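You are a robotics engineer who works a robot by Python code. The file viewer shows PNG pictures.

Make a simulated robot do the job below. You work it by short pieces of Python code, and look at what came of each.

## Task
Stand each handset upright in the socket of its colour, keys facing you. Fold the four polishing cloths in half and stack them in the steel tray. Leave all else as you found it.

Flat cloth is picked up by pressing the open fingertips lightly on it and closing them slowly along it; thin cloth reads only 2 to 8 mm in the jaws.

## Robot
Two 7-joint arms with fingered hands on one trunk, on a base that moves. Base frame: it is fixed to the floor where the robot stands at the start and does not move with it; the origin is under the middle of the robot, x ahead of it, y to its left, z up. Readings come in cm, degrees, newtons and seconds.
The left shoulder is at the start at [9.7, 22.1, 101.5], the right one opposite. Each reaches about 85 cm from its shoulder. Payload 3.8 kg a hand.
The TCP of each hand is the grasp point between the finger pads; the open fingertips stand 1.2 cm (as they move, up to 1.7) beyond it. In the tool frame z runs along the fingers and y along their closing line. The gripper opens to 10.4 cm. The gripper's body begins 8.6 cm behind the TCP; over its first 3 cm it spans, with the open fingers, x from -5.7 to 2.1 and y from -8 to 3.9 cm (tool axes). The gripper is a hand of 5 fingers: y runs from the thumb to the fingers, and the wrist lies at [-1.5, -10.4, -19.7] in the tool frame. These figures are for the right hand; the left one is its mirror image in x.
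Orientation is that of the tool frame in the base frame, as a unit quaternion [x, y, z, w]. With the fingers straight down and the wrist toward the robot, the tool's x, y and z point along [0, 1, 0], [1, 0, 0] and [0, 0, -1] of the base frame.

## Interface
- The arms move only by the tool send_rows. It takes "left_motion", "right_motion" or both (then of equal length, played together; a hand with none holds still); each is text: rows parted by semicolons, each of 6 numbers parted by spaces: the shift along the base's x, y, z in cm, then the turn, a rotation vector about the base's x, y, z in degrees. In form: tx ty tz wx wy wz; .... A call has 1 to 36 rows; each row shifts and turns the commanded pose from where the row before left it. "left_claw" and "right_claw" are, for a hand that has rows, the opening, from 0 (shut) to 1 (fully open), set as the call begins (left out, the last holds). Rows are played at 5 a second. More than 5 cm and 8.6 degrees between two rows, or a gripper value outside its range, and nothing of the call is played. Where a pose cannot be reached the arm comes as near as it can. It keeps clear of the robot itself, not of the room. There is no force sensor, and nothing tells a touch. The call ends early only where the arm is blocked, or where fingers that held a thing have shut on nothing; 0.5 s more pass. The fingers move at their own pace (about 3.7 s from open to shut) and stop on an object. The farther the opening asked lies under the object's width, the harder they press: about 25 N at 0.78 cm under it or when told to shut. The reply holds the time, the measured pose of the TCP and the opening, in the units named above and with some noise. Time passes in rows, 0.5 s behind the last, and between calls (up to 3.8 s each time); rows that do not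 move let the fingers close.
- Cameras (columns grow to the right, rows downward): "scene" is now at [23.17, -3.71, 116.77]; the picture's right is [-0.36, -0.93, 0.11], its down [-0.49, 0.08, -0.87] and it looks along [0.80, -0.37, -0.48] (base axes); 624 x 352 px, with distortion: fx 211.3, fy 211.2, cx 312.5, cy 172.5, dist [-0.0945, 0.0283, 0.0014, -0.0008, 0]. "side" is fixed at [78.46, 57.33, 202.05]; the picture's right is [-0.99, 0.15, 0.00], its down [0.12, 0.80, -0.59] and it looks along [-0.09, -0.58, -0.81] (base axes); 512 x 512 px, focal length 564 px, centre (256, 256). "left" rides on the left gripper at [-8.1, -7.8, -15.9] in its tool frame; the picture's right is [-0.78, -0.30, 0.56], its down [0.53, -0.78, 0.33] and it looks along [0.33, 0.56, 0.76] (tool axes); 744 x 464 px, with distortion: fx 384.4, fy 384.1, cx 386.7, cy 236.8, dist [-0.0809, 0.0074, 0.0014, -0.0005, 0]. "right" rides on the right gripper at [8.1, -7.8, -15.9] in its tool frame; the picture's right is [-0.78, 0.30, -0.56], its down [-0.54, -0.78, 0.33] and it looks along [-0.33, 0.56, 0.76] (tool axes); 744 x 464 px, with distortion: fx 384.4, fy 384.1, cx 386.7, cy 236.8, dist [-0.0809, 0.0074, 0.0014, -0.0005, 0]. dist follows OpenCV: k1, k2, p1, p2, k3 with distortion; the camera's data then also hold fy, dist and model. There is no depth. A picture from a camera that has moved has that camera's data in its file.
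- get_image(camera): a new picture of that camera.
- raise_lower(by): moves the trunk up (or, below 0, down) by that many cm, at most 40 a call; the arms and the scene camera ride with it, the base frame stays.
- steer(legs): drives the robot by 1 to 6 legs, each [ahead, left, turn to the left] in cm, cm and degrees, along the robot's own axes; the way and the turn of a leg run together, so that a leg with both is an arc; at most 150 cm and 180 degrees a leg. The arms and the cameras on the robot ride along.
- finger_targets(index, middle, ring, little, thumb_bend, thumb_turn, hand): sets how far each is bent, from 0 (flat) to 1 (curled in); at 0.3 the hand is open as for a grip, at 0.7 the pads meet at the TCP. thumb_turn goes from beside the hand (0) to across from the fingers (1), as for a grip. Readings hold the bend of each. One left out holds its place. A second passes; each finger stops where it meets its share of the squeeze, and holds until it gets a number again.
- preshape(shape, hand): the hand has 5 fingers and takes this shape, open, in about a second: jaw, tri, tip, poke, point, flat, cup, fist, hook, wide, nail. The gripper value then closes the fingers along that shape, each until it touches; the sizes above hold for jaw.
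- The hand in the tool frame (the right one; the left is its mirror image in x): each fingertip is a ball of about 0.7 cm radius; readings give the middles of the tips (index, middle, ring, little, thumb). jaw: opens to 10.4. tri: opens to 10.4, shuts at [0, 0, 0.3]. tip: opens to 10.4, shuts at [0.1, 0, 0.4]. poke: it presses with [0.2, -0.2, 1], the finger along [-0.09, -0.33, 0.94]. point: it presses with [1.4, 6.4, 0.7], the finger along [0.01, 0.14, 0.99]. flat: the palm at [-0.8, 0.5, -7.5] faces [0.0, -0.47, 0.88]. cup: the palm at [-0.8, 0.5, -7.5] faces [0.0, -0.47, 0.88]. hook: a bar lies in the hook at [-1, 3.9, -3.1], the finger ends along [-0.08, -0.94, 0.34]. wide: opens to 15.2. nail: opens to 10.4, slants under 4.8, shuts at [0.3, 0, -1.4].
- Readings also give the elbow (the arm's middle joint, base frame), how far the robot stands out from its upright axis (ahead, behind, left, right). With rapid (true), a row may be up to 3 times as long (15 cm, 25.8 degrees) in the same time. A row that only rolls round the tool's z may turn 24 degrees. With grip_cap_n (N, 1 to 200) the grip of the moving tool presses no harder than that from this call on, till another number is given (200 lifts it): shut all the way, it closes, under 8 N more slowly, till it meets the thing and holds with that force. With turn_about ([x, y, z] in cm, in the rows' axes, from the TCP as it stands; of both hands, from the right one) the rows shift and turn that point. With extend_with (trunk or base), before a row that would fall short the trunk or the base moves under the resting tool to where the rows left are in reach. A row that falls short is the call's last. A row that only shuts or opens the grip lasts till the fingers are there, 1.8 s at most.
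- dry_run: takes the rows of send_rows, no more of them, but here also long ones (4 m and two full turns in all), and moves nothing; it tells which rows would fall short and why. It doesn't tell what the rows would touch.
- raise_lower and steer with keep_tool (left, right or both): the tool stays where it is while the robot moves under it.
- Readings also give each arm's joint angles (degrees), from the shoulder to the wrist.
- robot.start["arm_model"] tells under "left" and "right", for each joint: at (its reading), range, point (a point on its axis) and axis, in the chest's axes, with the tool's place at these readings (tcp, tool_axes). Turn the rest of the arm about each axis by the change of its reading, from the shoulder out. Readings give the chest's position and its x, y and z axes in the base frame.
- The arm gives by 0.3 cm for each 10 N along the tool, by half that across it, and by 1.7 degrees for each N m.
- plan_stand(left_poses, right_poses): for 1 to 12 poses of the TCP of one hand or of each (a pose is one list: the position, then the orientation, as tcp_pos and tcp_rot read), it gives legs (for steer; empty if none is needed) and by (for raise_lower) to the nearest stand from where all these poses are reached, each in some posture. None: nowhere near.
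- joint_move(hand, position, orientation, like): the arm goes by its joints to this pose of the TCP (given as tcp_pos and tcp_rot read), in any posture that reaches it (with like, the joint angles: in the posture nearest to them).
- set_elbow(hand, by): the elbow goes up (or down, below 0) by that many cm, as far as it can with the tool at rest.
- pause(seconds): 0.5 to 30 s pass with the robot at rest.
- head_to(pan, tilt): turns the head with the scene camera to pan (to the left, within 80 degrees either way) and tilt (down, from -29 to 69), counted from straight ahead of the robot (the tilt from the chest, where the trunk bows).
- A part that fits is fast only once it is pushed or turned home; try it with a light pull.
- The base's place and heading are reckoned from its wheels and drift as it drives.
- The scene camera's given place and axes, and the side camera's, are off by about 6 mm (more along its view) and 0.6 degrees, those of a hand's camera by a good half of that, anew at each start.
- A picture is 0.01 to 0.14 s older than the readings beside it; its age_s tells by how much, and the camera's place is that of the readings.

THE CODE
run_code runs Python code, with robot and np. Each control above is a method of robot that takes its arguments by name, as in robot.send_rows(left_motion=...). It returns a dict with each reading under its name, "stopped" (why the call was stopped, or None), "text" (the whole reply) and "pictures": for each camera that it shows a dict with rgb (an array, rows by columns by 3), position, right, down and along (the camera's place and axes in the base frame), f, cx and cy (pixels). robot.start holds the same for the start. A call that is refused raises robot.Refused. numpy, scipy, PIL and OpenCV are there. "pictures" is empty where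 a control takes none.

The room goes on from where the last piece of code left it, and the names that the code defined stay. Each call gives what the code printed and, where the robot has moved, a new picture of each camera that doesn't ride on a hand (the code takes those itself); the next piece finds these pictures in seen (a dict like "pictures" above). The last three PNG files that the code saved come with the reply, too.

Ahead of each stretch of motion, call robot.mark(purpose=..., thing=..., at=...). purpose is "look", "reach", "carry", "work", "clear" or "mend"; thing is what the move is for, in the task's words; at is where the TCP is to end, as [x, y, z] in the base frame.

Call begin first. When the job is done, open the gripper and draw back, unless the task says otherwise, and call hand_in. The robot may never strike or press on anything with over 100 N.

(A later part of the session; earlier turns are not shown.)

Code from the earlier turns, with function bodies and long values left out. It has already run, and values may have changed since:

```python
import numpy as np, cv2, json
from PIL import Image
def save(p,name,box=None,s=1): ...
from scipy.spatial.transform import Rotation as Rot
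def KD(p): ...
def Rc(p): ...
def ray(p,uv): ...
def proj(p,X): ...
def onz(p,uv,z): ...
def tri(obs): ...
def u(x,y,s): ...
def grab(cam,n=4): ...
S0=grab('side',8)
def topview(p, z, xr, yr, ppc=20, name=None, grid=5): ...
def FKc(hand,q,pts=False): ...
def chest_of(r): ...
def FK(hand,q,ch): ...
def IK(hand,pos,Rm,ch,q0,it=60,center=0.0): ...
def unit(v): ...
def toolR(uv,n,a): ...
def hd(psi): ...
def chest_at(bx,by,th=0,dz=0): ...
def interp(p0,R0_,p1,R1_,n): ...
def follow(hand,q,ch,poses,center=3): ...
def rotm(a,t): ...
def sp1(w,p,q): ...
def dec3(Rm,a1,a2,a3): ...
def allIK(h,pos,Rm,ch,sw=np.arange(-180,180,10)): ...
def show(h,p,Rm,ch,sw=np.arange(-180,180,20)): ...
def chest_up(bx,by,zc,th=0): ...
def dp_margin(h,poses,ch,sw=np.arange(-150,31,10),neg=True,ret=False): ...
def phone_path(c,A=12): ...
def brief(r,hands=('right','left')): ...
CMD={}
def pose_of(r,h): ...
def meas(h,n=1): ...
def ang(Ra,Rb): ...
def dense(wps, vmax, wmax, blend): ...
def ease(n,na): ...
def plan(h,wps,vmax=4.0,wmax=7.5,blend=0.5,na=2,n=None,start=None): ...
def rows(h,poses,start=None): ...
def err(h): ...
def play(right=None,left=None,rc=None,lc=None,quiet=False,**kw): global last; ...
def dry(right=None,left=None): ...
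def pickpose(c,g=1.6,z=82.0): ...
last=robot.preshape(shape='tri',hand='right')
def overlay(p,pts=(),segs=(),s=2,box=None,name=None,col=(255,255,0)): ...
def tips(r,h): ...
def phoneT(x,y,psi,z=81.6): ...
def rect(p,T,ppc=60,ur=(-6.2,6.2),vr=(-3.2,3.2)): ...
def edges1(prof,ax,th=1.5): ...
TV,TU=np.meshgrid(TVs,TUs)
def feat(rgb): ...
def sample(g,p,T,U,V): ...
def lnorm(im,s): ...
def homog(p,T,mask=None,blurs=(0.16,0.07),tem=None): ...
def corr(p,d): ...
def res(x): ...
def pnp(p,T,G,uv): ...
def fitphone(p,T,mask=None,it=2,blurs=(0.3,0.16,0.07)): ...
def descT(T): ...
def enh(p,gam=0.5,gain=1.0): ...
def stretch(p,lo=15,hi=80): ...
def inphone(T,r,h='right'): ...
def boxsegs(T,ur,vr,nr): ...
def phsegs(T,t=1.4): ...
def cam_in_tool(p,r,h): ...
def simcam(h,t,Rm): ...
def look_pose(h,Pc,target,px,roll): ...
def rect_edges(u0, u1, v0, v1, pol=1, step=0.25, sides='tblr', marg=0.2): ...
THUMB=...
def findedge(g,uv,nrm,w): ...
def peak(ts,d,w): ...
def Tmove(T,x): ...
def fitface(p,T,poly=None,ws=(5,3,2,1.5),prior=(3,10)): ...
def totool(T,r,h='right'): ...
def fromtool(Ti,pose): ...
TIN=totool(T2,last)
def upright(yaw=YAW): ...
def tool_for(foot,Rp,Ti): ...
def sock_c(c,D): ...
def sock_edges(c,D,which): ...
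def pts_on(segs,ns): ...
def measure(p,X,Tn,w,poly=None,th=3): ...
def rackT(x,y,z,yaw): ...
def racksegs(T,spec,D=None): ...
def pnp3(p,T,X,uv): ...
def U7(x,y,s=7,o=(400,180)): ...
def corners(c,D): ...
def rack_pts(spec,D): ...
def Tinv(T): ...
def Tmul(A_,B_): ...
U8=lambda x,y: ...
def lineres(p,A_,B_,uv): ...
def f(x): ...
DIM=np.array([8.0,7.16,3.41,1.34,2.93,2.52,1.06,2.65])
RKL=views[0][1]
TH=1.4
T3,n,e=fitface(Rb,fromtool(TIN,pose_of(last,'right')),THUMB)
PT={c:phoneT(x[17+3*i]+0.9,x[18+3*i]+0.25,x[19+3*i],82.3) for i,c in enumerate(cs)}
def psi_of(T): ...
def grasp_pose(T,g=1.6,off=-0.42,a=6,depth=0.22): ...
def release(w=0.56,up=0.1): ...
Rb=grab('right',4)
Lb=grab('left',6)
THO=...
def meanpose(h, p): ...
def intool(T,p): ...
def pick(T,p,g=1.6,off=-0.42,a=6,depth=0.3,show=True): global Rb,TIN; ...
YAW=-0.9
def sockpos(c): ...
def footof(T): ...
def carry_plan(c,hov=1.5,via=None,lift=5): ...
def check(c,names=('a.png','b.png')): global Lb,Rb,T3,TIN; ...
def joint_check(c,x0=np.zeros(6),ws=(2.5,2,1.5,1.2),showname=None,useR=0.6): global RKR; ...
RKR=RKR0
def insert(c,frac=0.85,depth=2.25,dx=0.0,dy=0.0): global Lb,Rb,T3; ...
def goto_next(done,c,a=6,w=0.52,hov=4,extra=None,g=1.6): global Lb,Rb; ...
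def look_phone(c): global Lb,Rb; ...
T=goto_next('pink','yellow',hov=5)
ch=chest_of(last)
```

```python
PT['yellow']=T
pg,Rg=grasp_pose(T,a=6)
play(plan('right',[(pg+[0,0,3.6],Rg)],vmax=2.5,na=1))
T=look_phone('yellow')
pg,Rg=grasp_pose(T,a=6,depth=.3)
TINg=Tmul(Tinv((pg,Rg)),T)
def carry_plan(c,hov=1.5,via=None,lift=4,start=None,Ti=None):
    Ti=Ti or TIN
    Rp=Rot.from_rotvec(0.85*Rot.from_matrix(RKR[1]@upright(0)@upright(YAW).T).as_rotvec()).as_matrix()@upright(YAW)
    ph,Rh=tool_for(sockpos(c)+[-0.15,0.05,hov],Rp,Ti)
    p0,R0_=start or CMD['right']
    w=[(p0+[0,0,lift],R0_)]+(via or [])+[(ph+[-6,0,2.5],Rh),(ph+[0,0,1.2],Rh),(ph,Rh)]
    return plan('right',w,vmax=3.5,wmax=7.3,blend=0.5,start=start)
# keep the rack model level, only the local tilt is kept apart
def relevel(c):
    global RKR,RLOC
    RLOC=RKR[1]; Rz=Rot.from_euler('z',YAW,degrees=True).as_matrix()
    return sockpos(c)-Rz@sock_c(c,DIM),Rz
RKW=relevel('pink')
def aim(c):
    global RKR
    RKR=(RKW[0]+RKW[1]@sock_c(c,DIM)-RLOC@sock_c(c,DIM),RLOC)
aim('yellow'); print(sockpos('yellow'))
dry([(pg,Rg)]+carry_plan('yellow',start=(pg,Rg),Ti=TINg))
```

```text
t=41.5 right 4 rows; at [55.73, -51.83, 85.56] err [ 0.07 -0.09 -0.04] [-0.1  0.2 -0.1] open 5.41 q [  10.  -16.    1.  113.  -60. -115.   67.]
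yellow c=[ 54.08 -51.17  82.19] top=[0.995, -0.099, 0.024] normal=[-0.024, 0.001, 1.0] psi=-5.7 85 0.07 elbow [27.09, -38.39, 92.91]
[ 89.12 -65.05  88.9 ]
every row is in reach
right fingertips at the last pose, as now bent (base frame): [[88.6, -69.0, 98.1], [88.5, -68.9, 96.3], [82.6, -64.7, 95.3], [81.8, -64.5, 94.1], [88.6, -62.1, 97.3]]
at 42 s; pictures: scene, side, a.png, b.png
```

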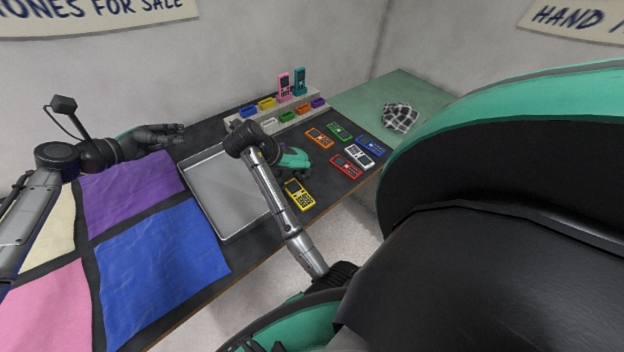

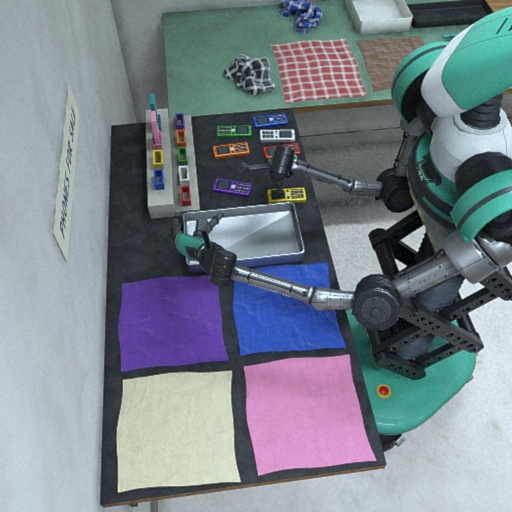

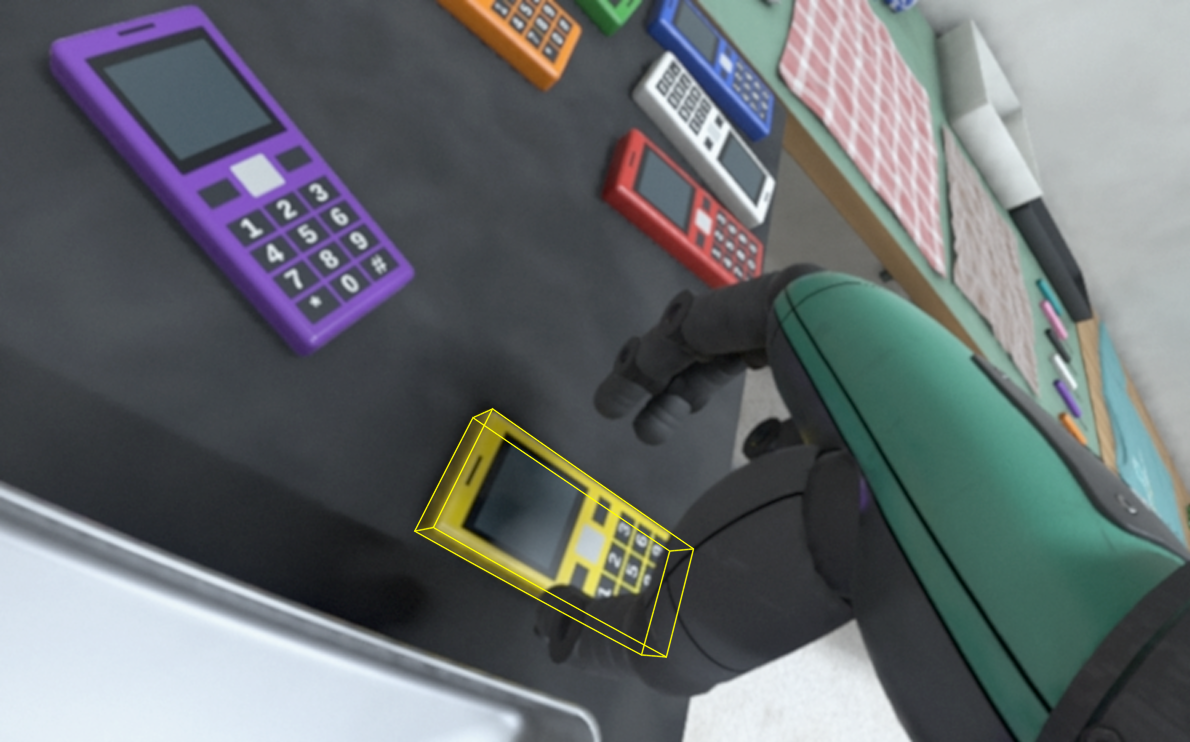

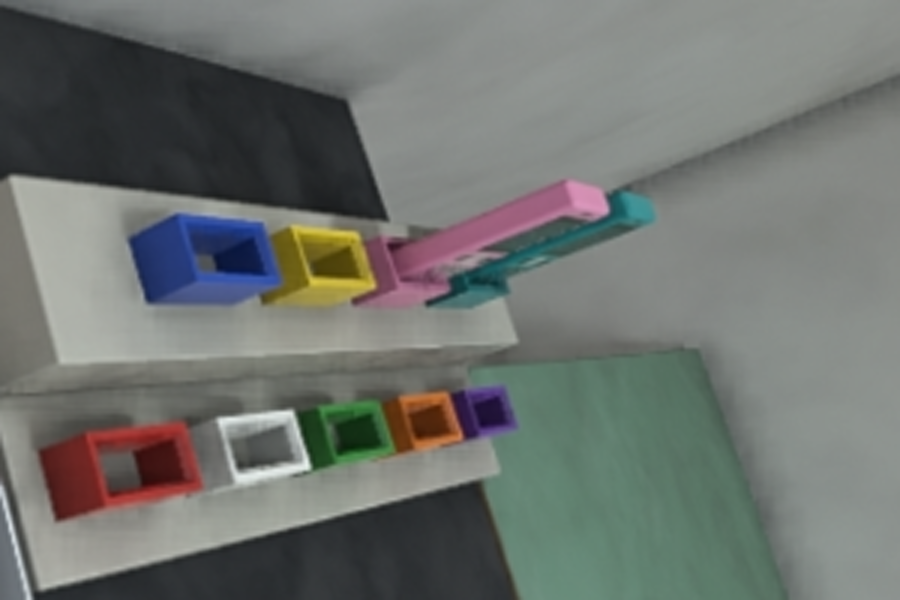

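```python
def good_grip():
    return 3.5<last['right_opening']<4.3 and abs(TIN[0][2])<0.45 and abs(TIN[1][1,1])>0.99
def carry(c,**kw):
    pa=carry_plan(c,**kw)
    r=robot.dry_run(right_motion=rows('right',pa))
    if 'every row is in reach' not in r['text']: print(r['text']); return False
    robot.mark(purpose='carry',thing=c+' handset',at=(pa[-1][0]-[0,0,3.8]).round(1).tolist())
    play(pa); return True
T2=pick(T,Rb,show=False)
if good_grip() and carry('yellow'):
    check('yellow',('b.png','c.png')); d=joint_check('yellow')
```

```text
t=42.6 right 4 rows; at [55.61, -51.84, 81.86] err [ 0.05 -0.12 -0.1 ] [-0.2  0.2 -0.2] open 5.41 q [   7.  -11.   -2.  110.  -52. -114.   75.]
t=44.1 right 4 rows; at [55.62, -51.81, 81.86] err [ 0.06 -0.09 -0.1 ] [-0.1  0.2 -0.2] open 3.88 q [   7.  -11.   -2.  110.  -52. -114.   75.]
held c=[ 54.02 -51.16  82.17] top=[0.995, -0.098, 0.02] normal=[-0.02, 0.003, 1.0] psi=-5.6 62 0.04 
 in tool [-1.68 -0.43 -0.12] tips [[2.45, -3.17, -0.89], [0.76, -3.32, -0.61], [1.64, 2.35, -0.61]]
t=48.2 right 18 rows; at [88.31, -65.58, 97.26] err [ 0.02 -0.06 -0.12] [ 0.3 -0.  -0.1] open 3.84 q [ 29.  12.   0.  74. -60. -38. 158.]
foot vs socket [0.03 0.14 1.49] top [0.01, -0.019, 1.0] normal [-1.0, 0.005, 0.01] fit 63 0.03 in tool [-1.64 -0.45 -0.11]
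shift [-0.01  0.    0.13 -0.63 -0.12 -0.45] n 34 37 med 0.15 
 foot vs socket [0.04 0.12 1.36] top [0.013, -0.031, 0.999] normal [-1.0, -0.002, 0.013] 
 socket [ 89.11 -65.05  89.03] [ 0.2  -3.   -1.84]
at 48 s; pictures: scene, side, b.png, c.png, a.png
```

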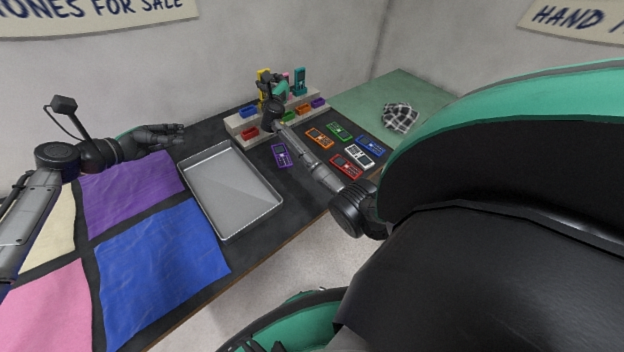

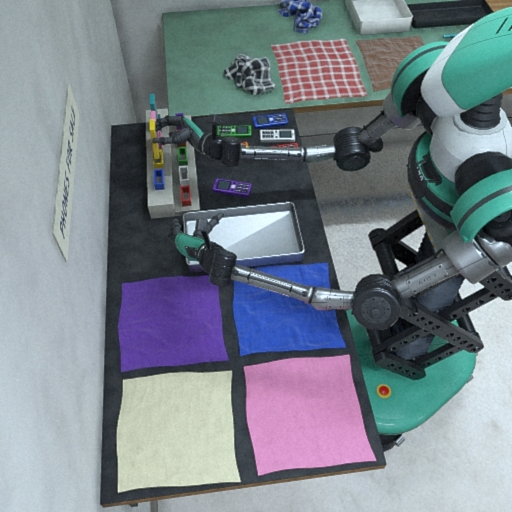

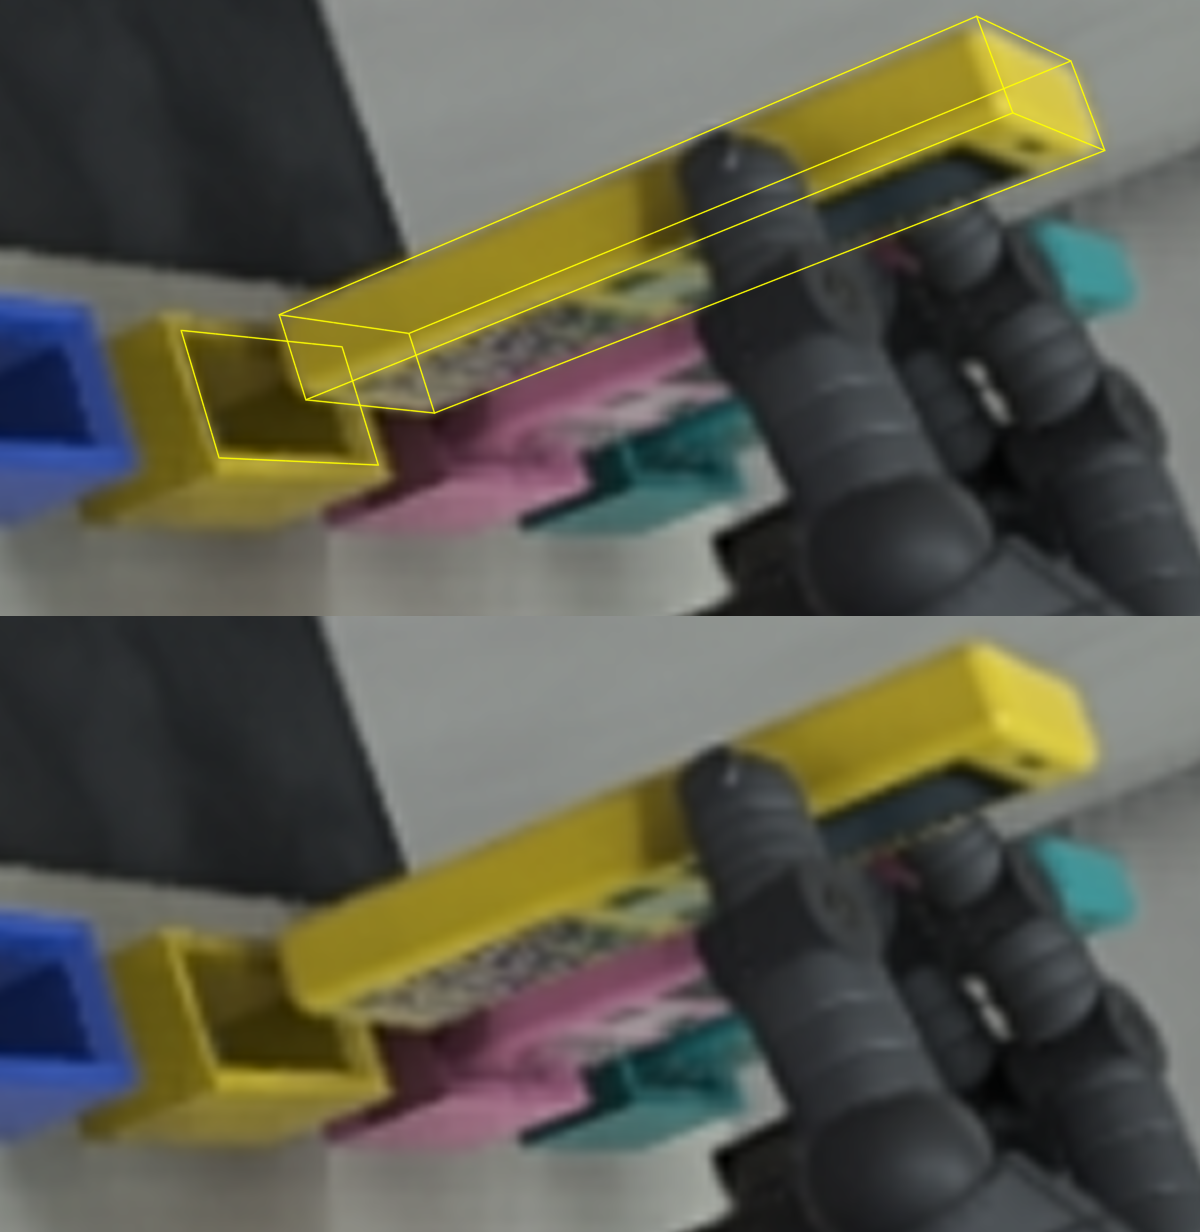

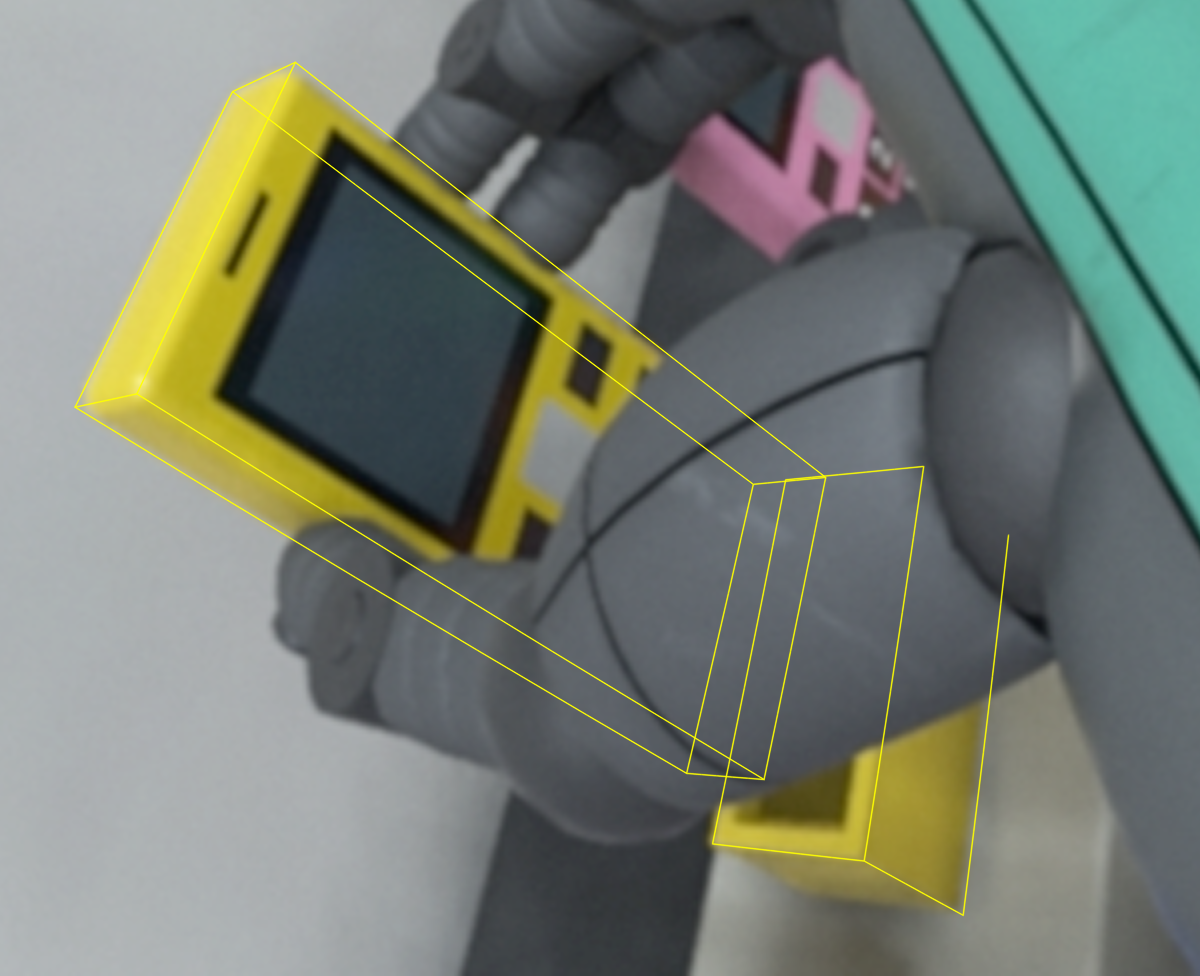

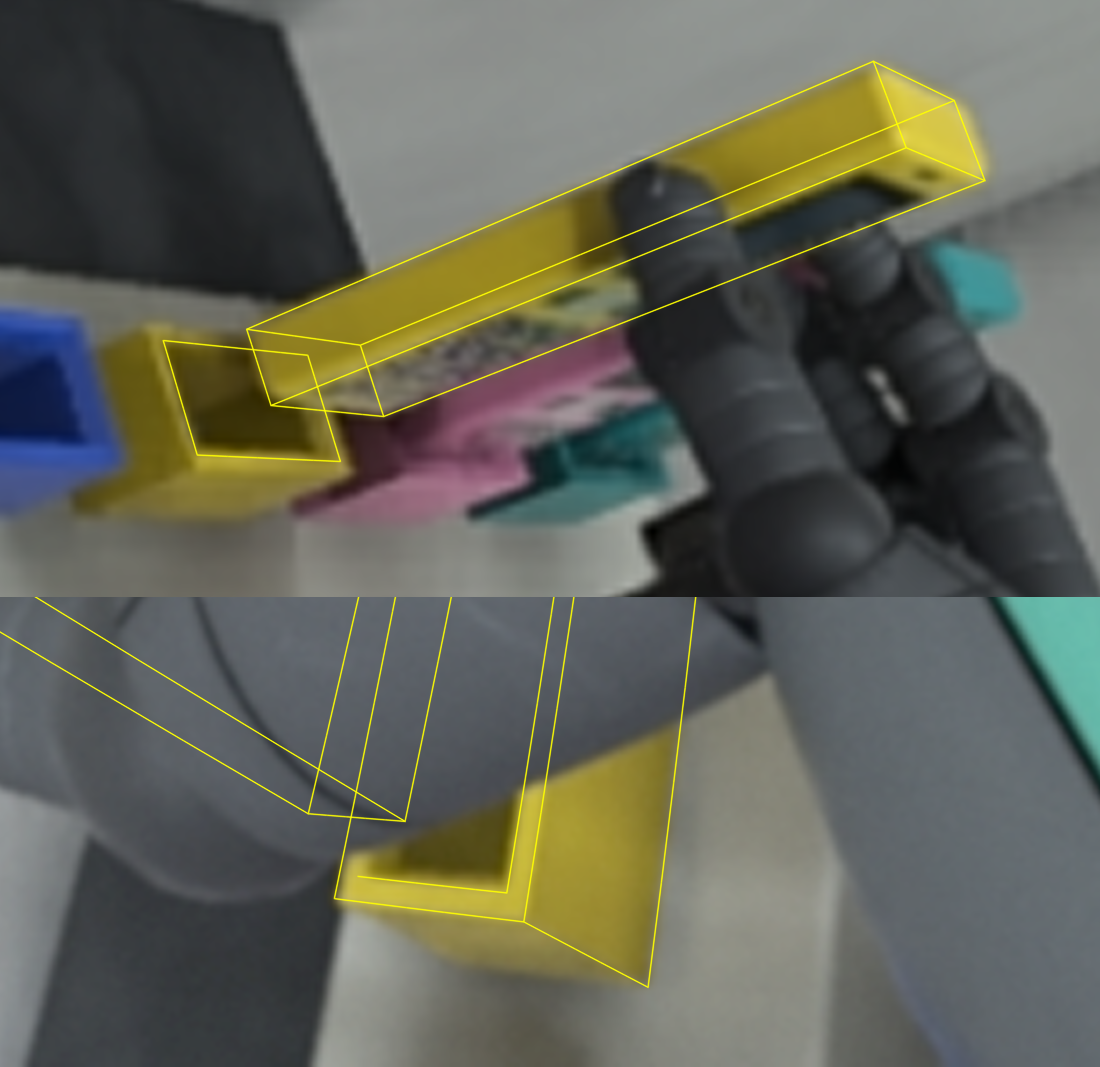

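```python
insert('yellow',dx=0.07,depth=2.35)
Sb=grab('side',6)
Image.fromarray(np.hstack([cv2.resize(q['rgb'][180:285,255:325],None,fx=7,fy=7,interpolation=cv2.INTER_CUBIC) for q in(S0,Sb)])).save('b.png')
```

```text
turn [-1.51 -0.58 -0.19]
t=50.0 right 7 rows; at [88.34, -65.51, 93.62] err [ 0.09 -0.06 -0.05] [0.1 0.2 0. ] open 3.81 q [ 29.  12.  -2.  67. -71. -36. 170.]
foot z rel [ 0.11 -0.14 -2.32] slip [-0.02  0.05  0.03] [ 0.   0.1 -1. ]
at 50 s; pictures: scene, side, a.png, b.png
```

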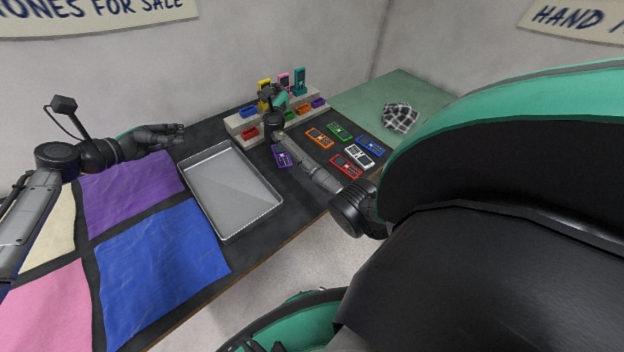

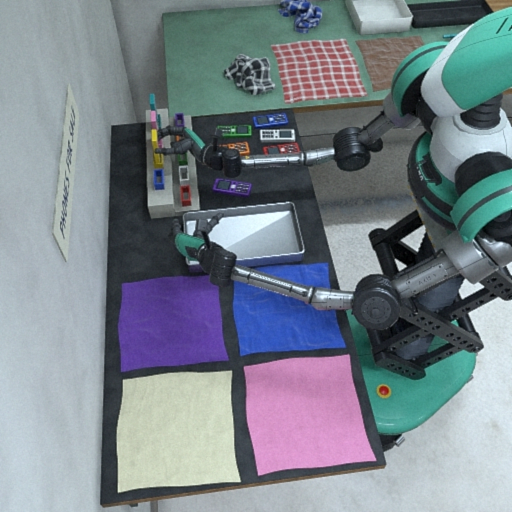

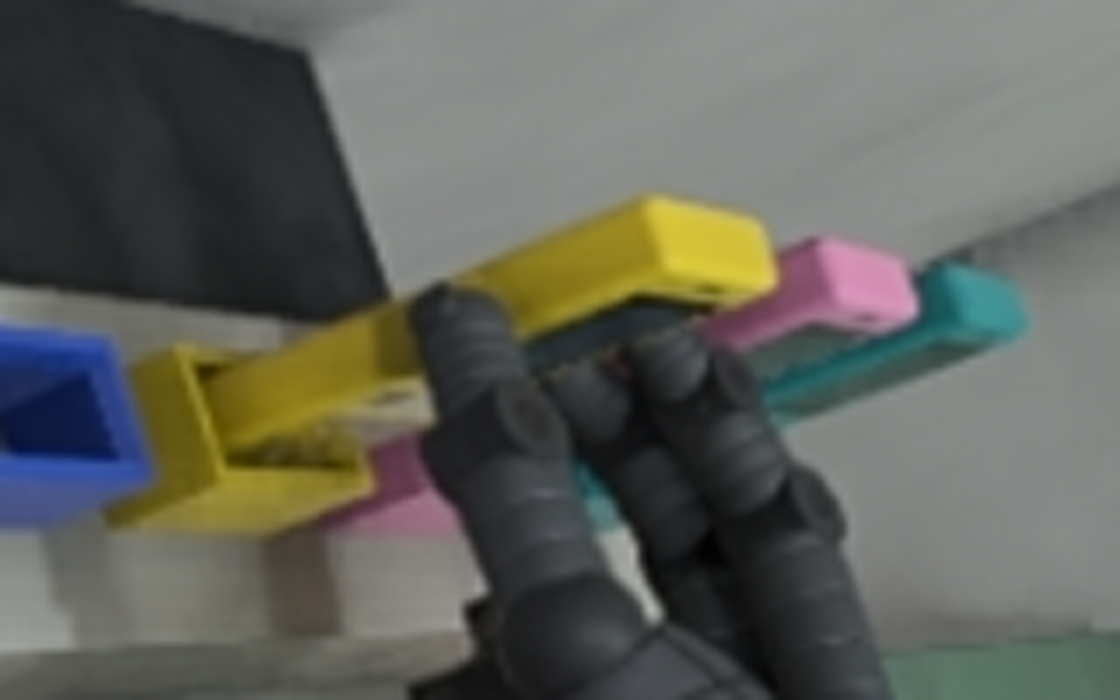

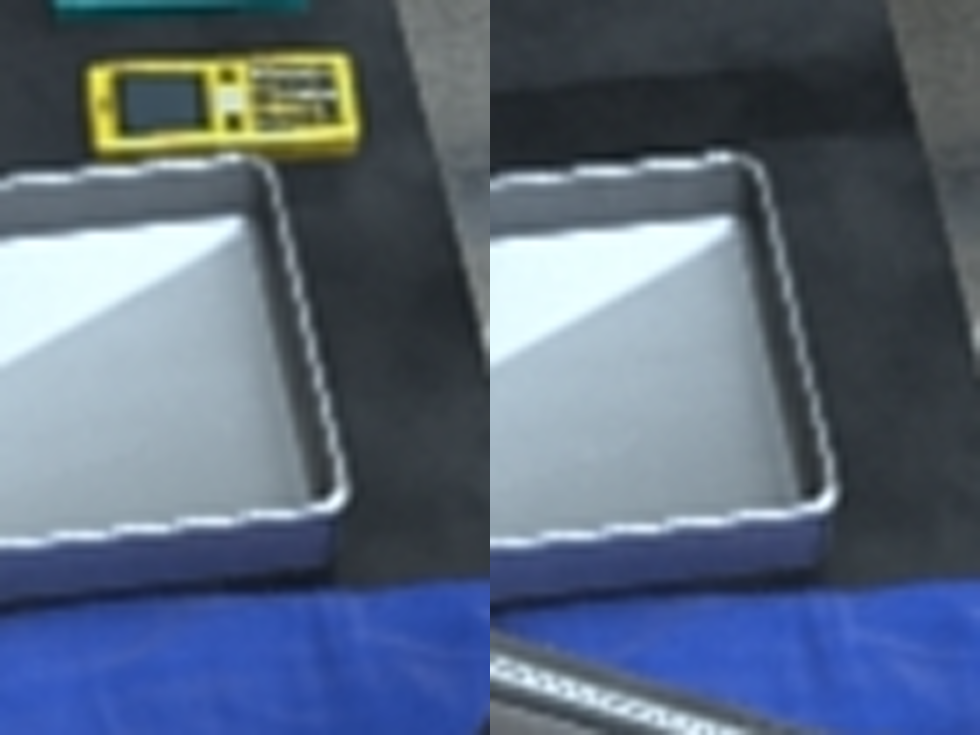

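```python
def ok_rows(right=None,left=None):
    a={}
    if right: a['right_motion']=rows('right',right)
    if left: a['left_motion']=rows('left',left)
    r=robot.dry_run(**a)
    if 'every row is in reach' not in r['text']: print(r['text']); return False
    return True
def goto_next(done,c,a=6,w=0.51,hov=4,extra=None,g=1.6,rel=True):
    p0,R0_=CMD['right']
    pg,Rg=grasp_pose(PT[c],g=g,a=a)
    mk=lambda:plan('right',[(p0+[-5,0,1],R0_)]+(extra or [])+[(pg+[0,0,hov+3],Rg),(pg+[0,0,hov],Rg)],vmax=3.8,wmax=7.5,blend=0.6)
    if not ok_rows(mk()+[(pg,Rg)]): return None
    robot.mark(purpose='clear',thing=done+' handset',at=(p0+[-5,0,1]).round(1).tolist())
    if rel: release(w=0.54,up=-0.1)
    robot.mark(purpose='reach',thing=c+' handset',at=pg.round(1).tolist())
    play(mk(),rc=w)
    return look_phone(c)
RKW=relevel('yellow')
T=goto_next('yellow','blue')
```

```text
t=51.1 right 3 rows; at [88.33, -65.49, 93.54] err [ 0.08 -0.04 -0.03] [0.1 0.2 0. ] open 5.54 q [ 29.  12.  -2.  67. -71. -36. 170.]
t=55.0 right 17 rows; at [55.2, -84.51, 85.97] err [-0.02 -0.1  -0.11] [-0.   0.1 -0.3] open 5.2 q [ -0.  50.  14.  96.  13. -98.  75.]
blue c=[ 53.54 -84.05  82.05] top=[0.999, 0.029, 0.024] normal=[-0.024, 0.001, 1.0] psi=1.7 85 0.05 elbow [23.0, -69.31, 102.19]
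at 55 s; pictures: scene, side, a.png, b.png
```

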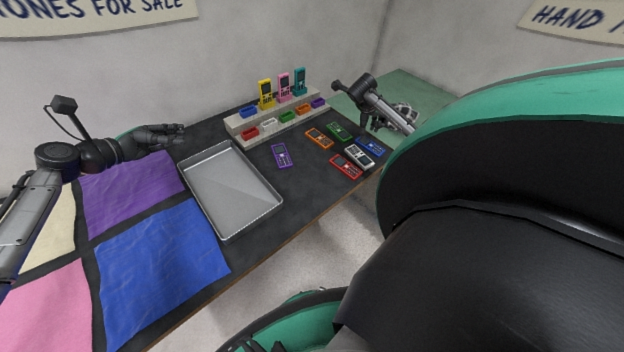

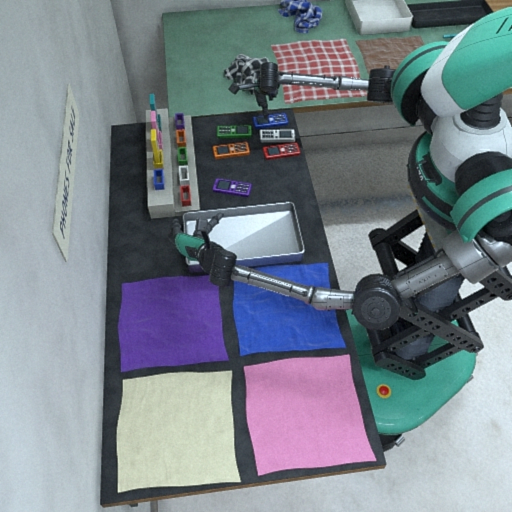

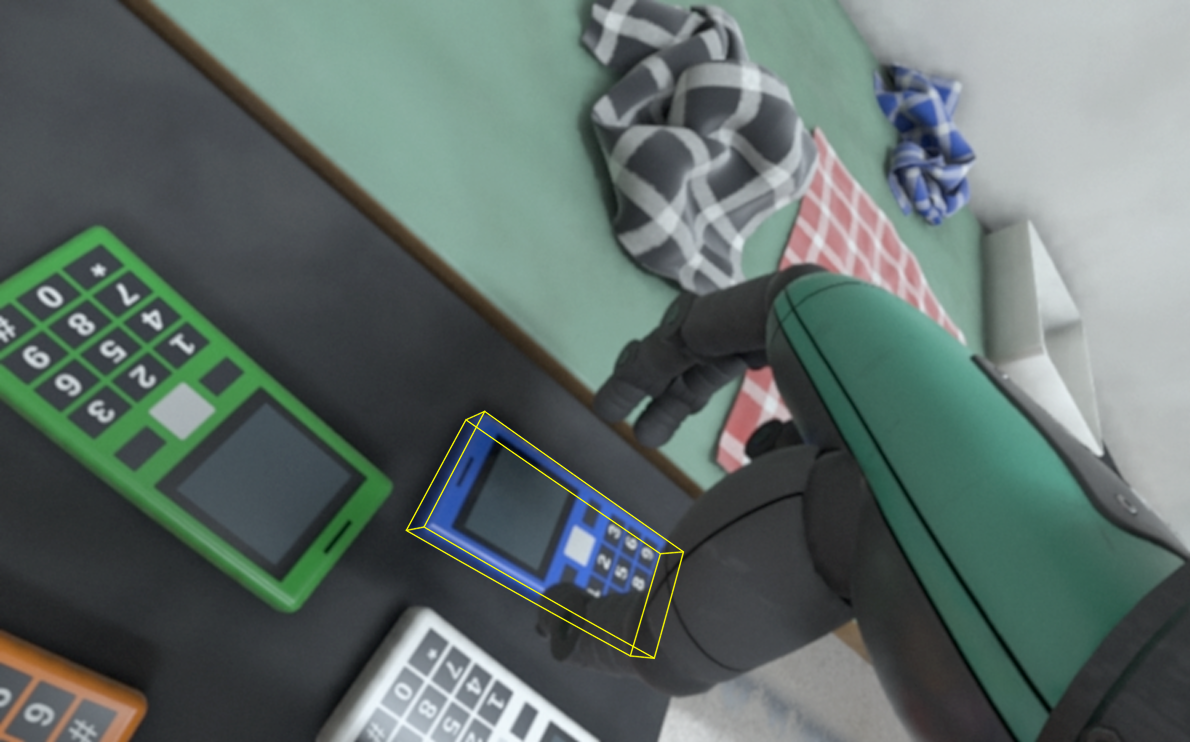

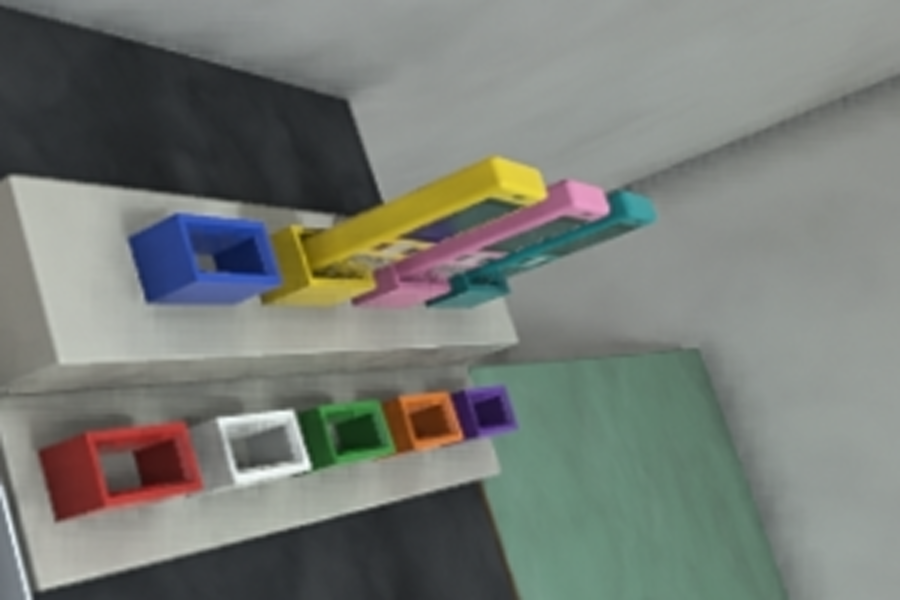

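```python
T2=pick(T,Rb,show=False)
aim('blue')
if good_grip() and carry('blue'):
    check('blue',('x1.png','x2.png')); d=joint_check('blue')
    import os
    os.remove('x1.png');os.remove('x2.png')
```

```text
t=56.1 right 4 rows; at [55.17, -84.5, 81.78] err [ 0.02 -0.11 -0.1 ] [-0.   0.2  0.1] open 5.2 q [ -0.  48.  10.  91.  11. -93.  78.]
t=57.7 right 4 rows; at [55.17, -84.48, 81.77] err [ 0.02 -0.09 -0.11] [-0.   0.2  0.1] open 3.91 q [ -0.  48.  10.  91.  11. -93.  78.]
held c=[ 53.49 -84.05  82.1 ] top=[0.999, 0.024, 0.026] normal=[-0.026, 0.004, 1.0] psi=1.4 60 0.04 
 in tool [-1.7  -0.44 -0.15] tips [[2.44, -3.29, -0.9], [0.73, -3.33, -0.63], [1.62, 2.27, -0.64]]
t=61.7 right 18 rows; at [88.47, -57.46, 97.45] err [ 0.03 -0.03 -0.08] [0.2 0.  0.1] open 3.91 q [ 30.  12. -14.  76. -61. -50. 163.]
foot vs socket [ 0.15 -0.    1.45] top [-0.0, 0.001, 1.0] normal [-1.0, -0.007, -0.0] fit 60 0.03 in tool [-1.72 -0.42 -0.13]
shift [-0.09  0.06  0.07  0.07 -0.17  0.08] n 35 41 med 0.13 
 foot vs socket [ 0.24 -0.06  1.38] top [0.003, 0.003, 1.0] normal [-1.0, -0.006, 0.003] 
 socket [ 89.14 -56.98  89.1 ] [ 0.27 -3.17 -1.76]
at 62 s; pictures: scene, side, a.png
```

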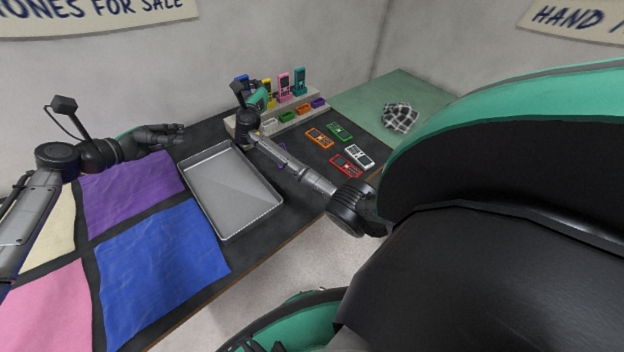

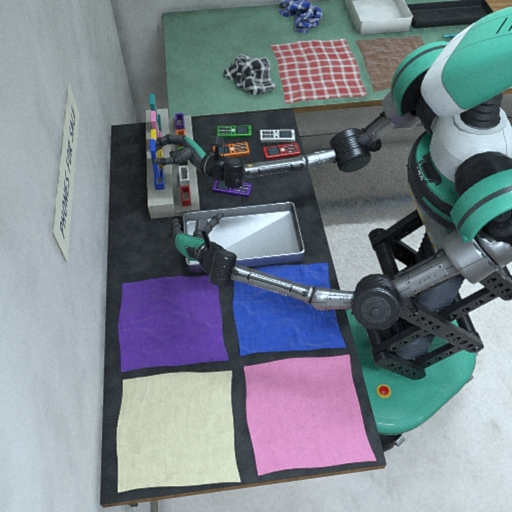

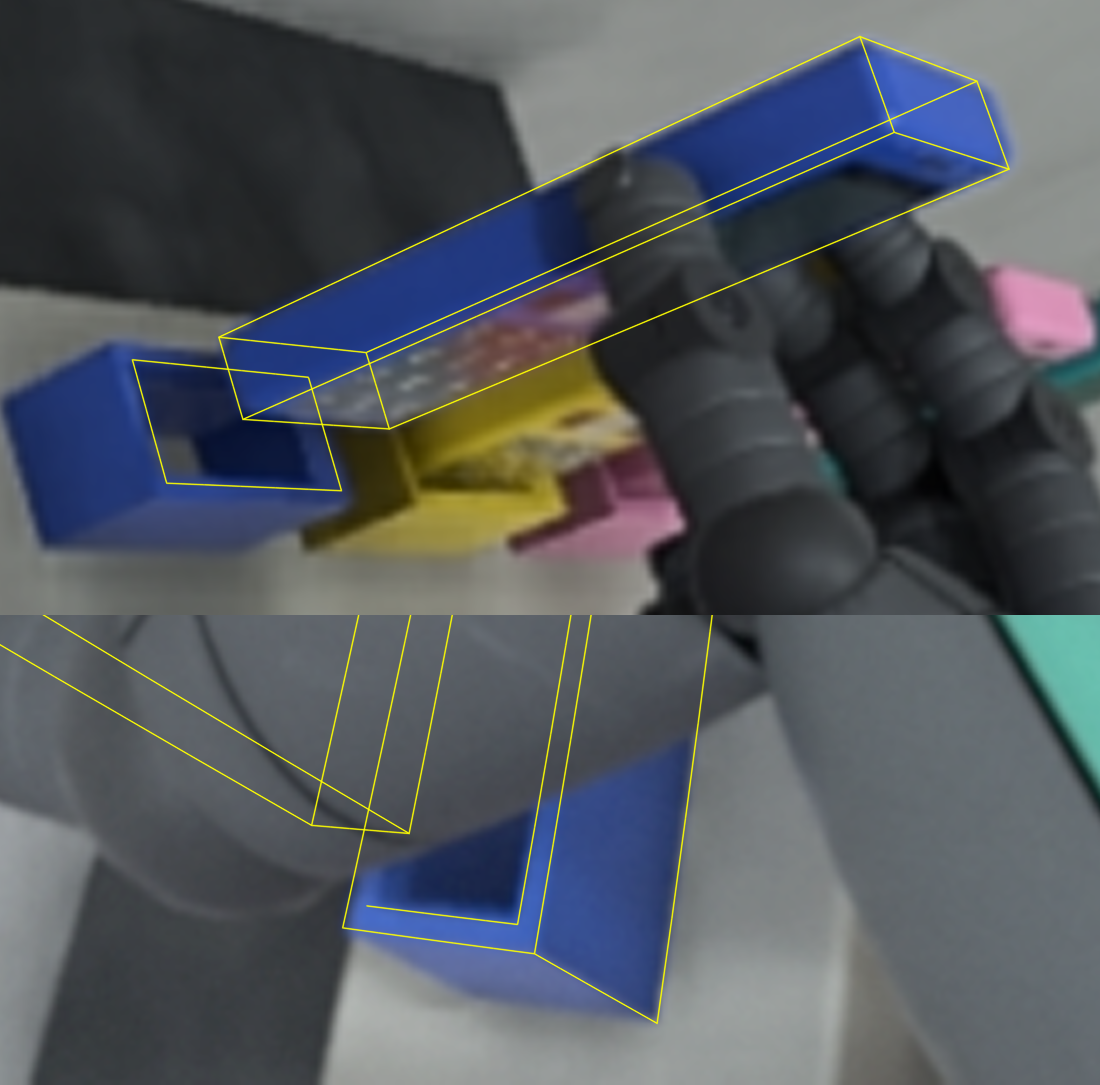

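```python
_play=play
def play(right=None,left=None,check_first=True,**kw):
    if check_first and not ok_rows(right,left): raise RuntimeError('not in reach')
    return _play(right,left,**kw)
insert('blue',dx=0.06,depth=2.35)
```

```text
turn [ 0.14 -0.15 -0.27]
t=63.5 right 7 rows; at [88.32, -57.47, 93.72] err [ 0.08 -0.09 -0.08] [ 0.1  0.1 -0.1] open 3.91 q [ 30.  11. -15.  70. -66. -49. 171.]
foot z rel [ 0.03 -0.09 -2.31] slip [0.   0.   0.01] [ 0.   0.4 -0.1]
at 64 s; pictures: scene, side, a.png
```

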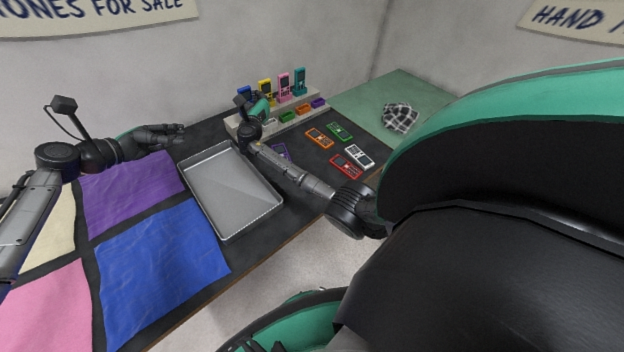

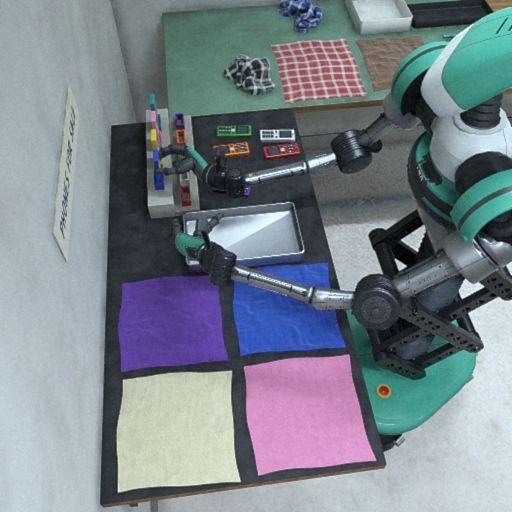

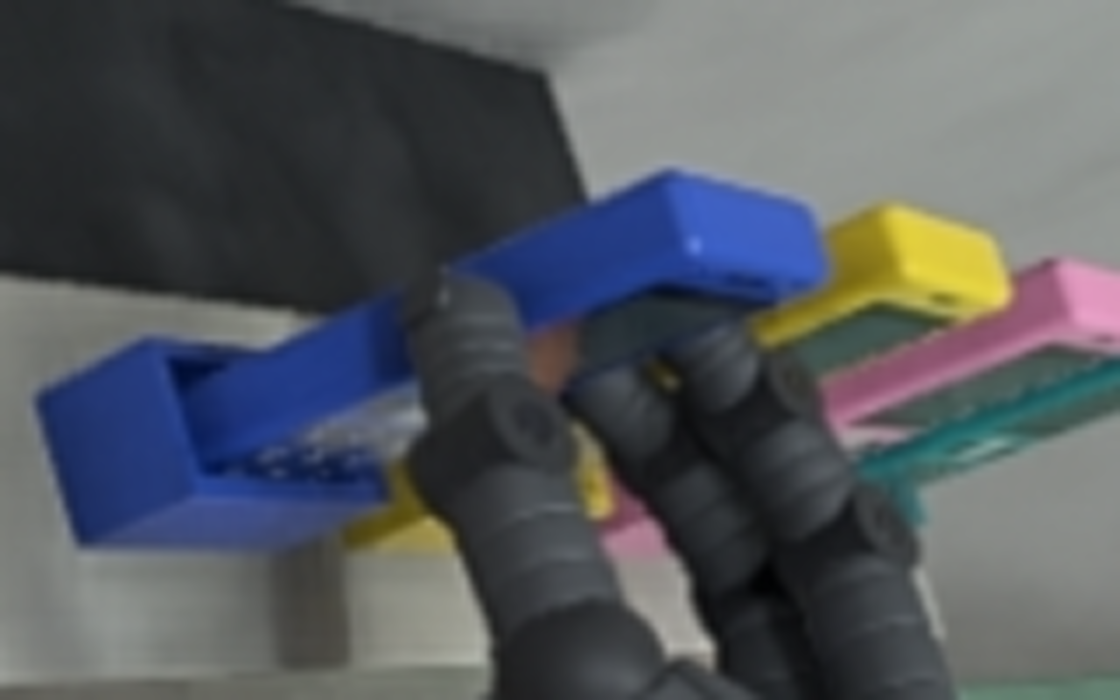

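```python
RKW=relevel('blue')
RKW=(RKW[0]+[-0.05,0,-0.1],RKW[1])
T=goto_next('blue','purple',w=0.54)
```

```text
t=64.6 right 3 rows; at [88.32, -57.55, 93.65] err [ 0.08 -0.17 -0.05] [ 0.1  0.1 -0.1] open 5.47 q [ 30.  11. -15.  70. -66. -49. 171.]
t=68.6 right 17 rows; at [70.89, -57.35, 86.01] err [ 0.05 -0.05 -0.07] [-0.2  0.3  0. ] open 5.64 q [  46.   -4.   10.   64.  -48. -115.   89.]
purple c=[ 69.59 -56.53  82.36] top=[0.933, -0.36, 0.029] normal=[-0.029, 0.004, 1.0] psi=-21.1 88 0.04 elbow [42.9, -44.51, 100.5]
at 69 s; pictures: scene, side, a.png, b.png
```

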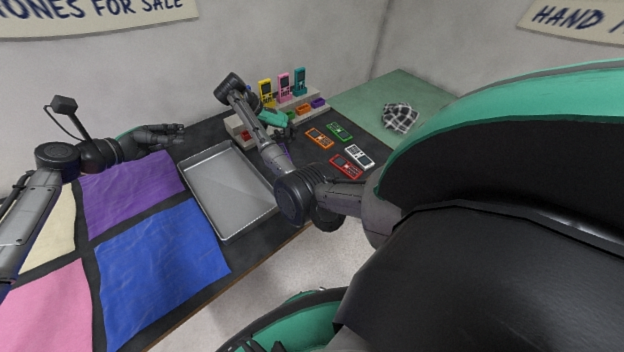

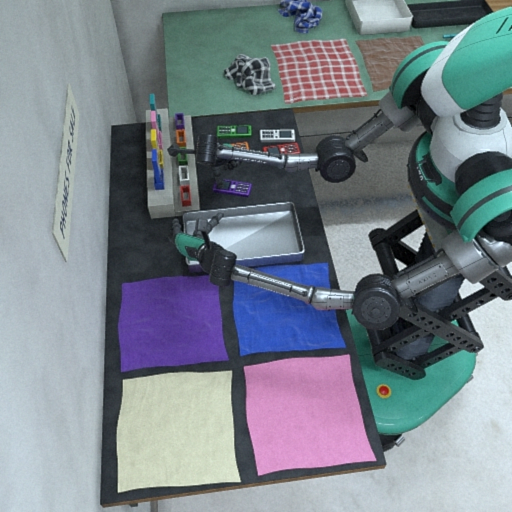

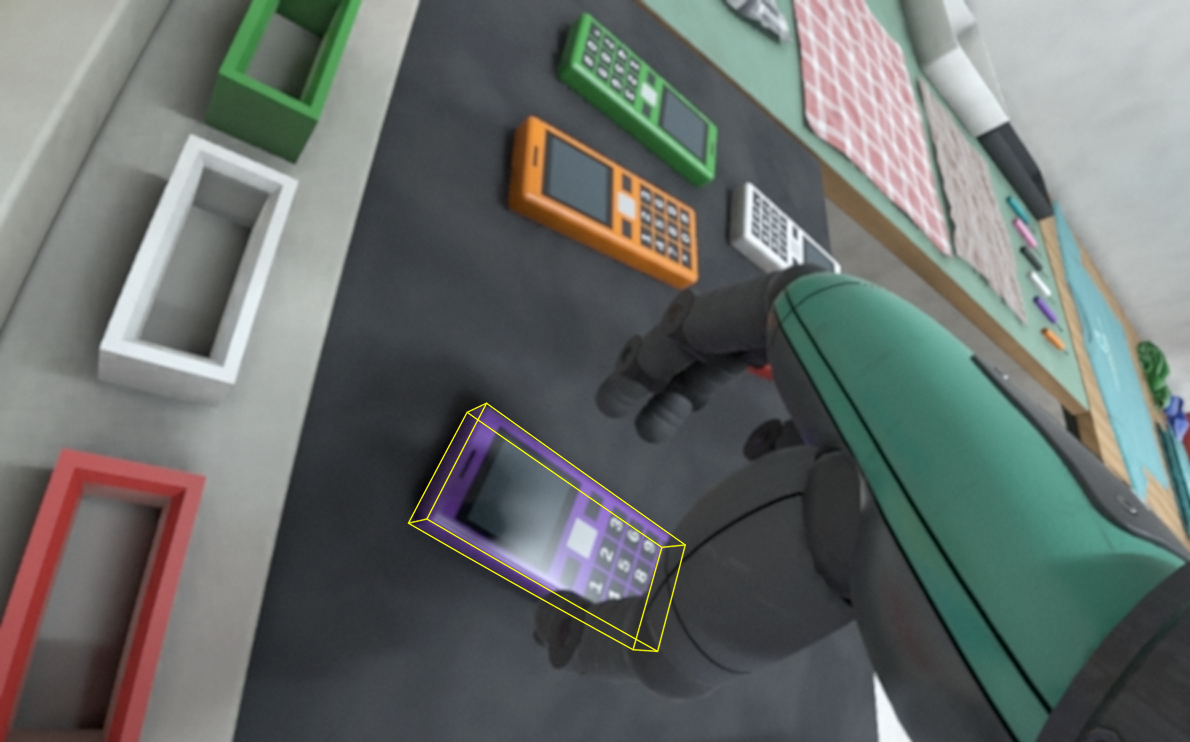

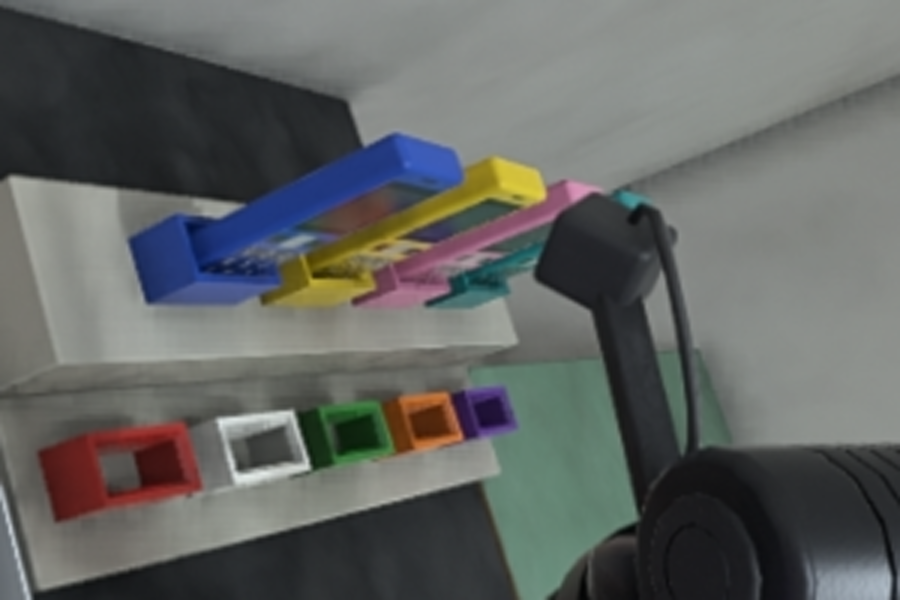

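```python
def check(c):
    global Rb,Lb,T3,TIN
    Rb=grab('right',4);Lb=grab('left',6)
    T3,n,e=fitface(Rb,Tmul(meanpose('right',Rb),TIN),THUMB);TIN=intool(T3,Rb)
    Prk=Tmul(Tinv(RKR),T3);d=footof(Prk)-sock_c(c,DIM)
    print('prior foot vs socket',d,'fit',n,round(e,2),'in tool',TIN[0])
T2=pick(T,Rb,show=False)
aim('purple');print(sockpos('purple'))
if good_grip() and carry('purple'):
    check('purple'); RKp=RKR; d=joint_check('purple')
```

```text
t=69.9 right 4 rows; at [70.96, -57.59, 82.11] err [ 0.08 -0.1  -0.03] [-0.2  0.2 -0.2] open 5.64 q [  44.   -1.    4.   59.  -40. -112.   96.]
t=71.3 right 4 rows; at [70.97, -57.57, 82.03] err [ 0.09 -0.08 -0.11] [-0.2  0.2 -0.2] open 4.01 q [  44.   -1.    5.   59.  -40. -112.   96.]
held c=[ 69.57 -56.5   82.36] top=[0.94, -0.34, 0.026] normal=[-0.024, 0.011, 1.0] psi=-19.9 59 0.04 
 in tool [-1.75 -0.44 -0.12] tips [[2.42, -3.32, -0.78], [0.72, -3.32, -0.57], [1.67, 2.28, -0.7]]
[ 81.49 -84.87  85.59]
t=75.5 right 18 rows; at [80.73, -85.39, 93.92] err [ 0.09 -0.08 -0.2 ] [ 0.3  0.4 -0.2] open 3.94 q [ 27.  15.  33.  67. -21. -10. 109.]
prior foot vs socket [0.06 0.01 1.37] fit 59 0.03 in tool [-1.74 -0.41 -0.09]
shift [ 0.19 -0.13 -0.1  -0.23  0.51 -1.24] n 36 30 med 0.15 
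 foot vs socket [-0.14  0.13  1.47] top [0.013, -0.017, 1.0] normal [-1.0, -0.019, 0.012] 
 socket [ 81.68 -85.    85.49] [ 0.01 -2.67 -2.99]
at 76 s; pictures: scene, side, a.png
```

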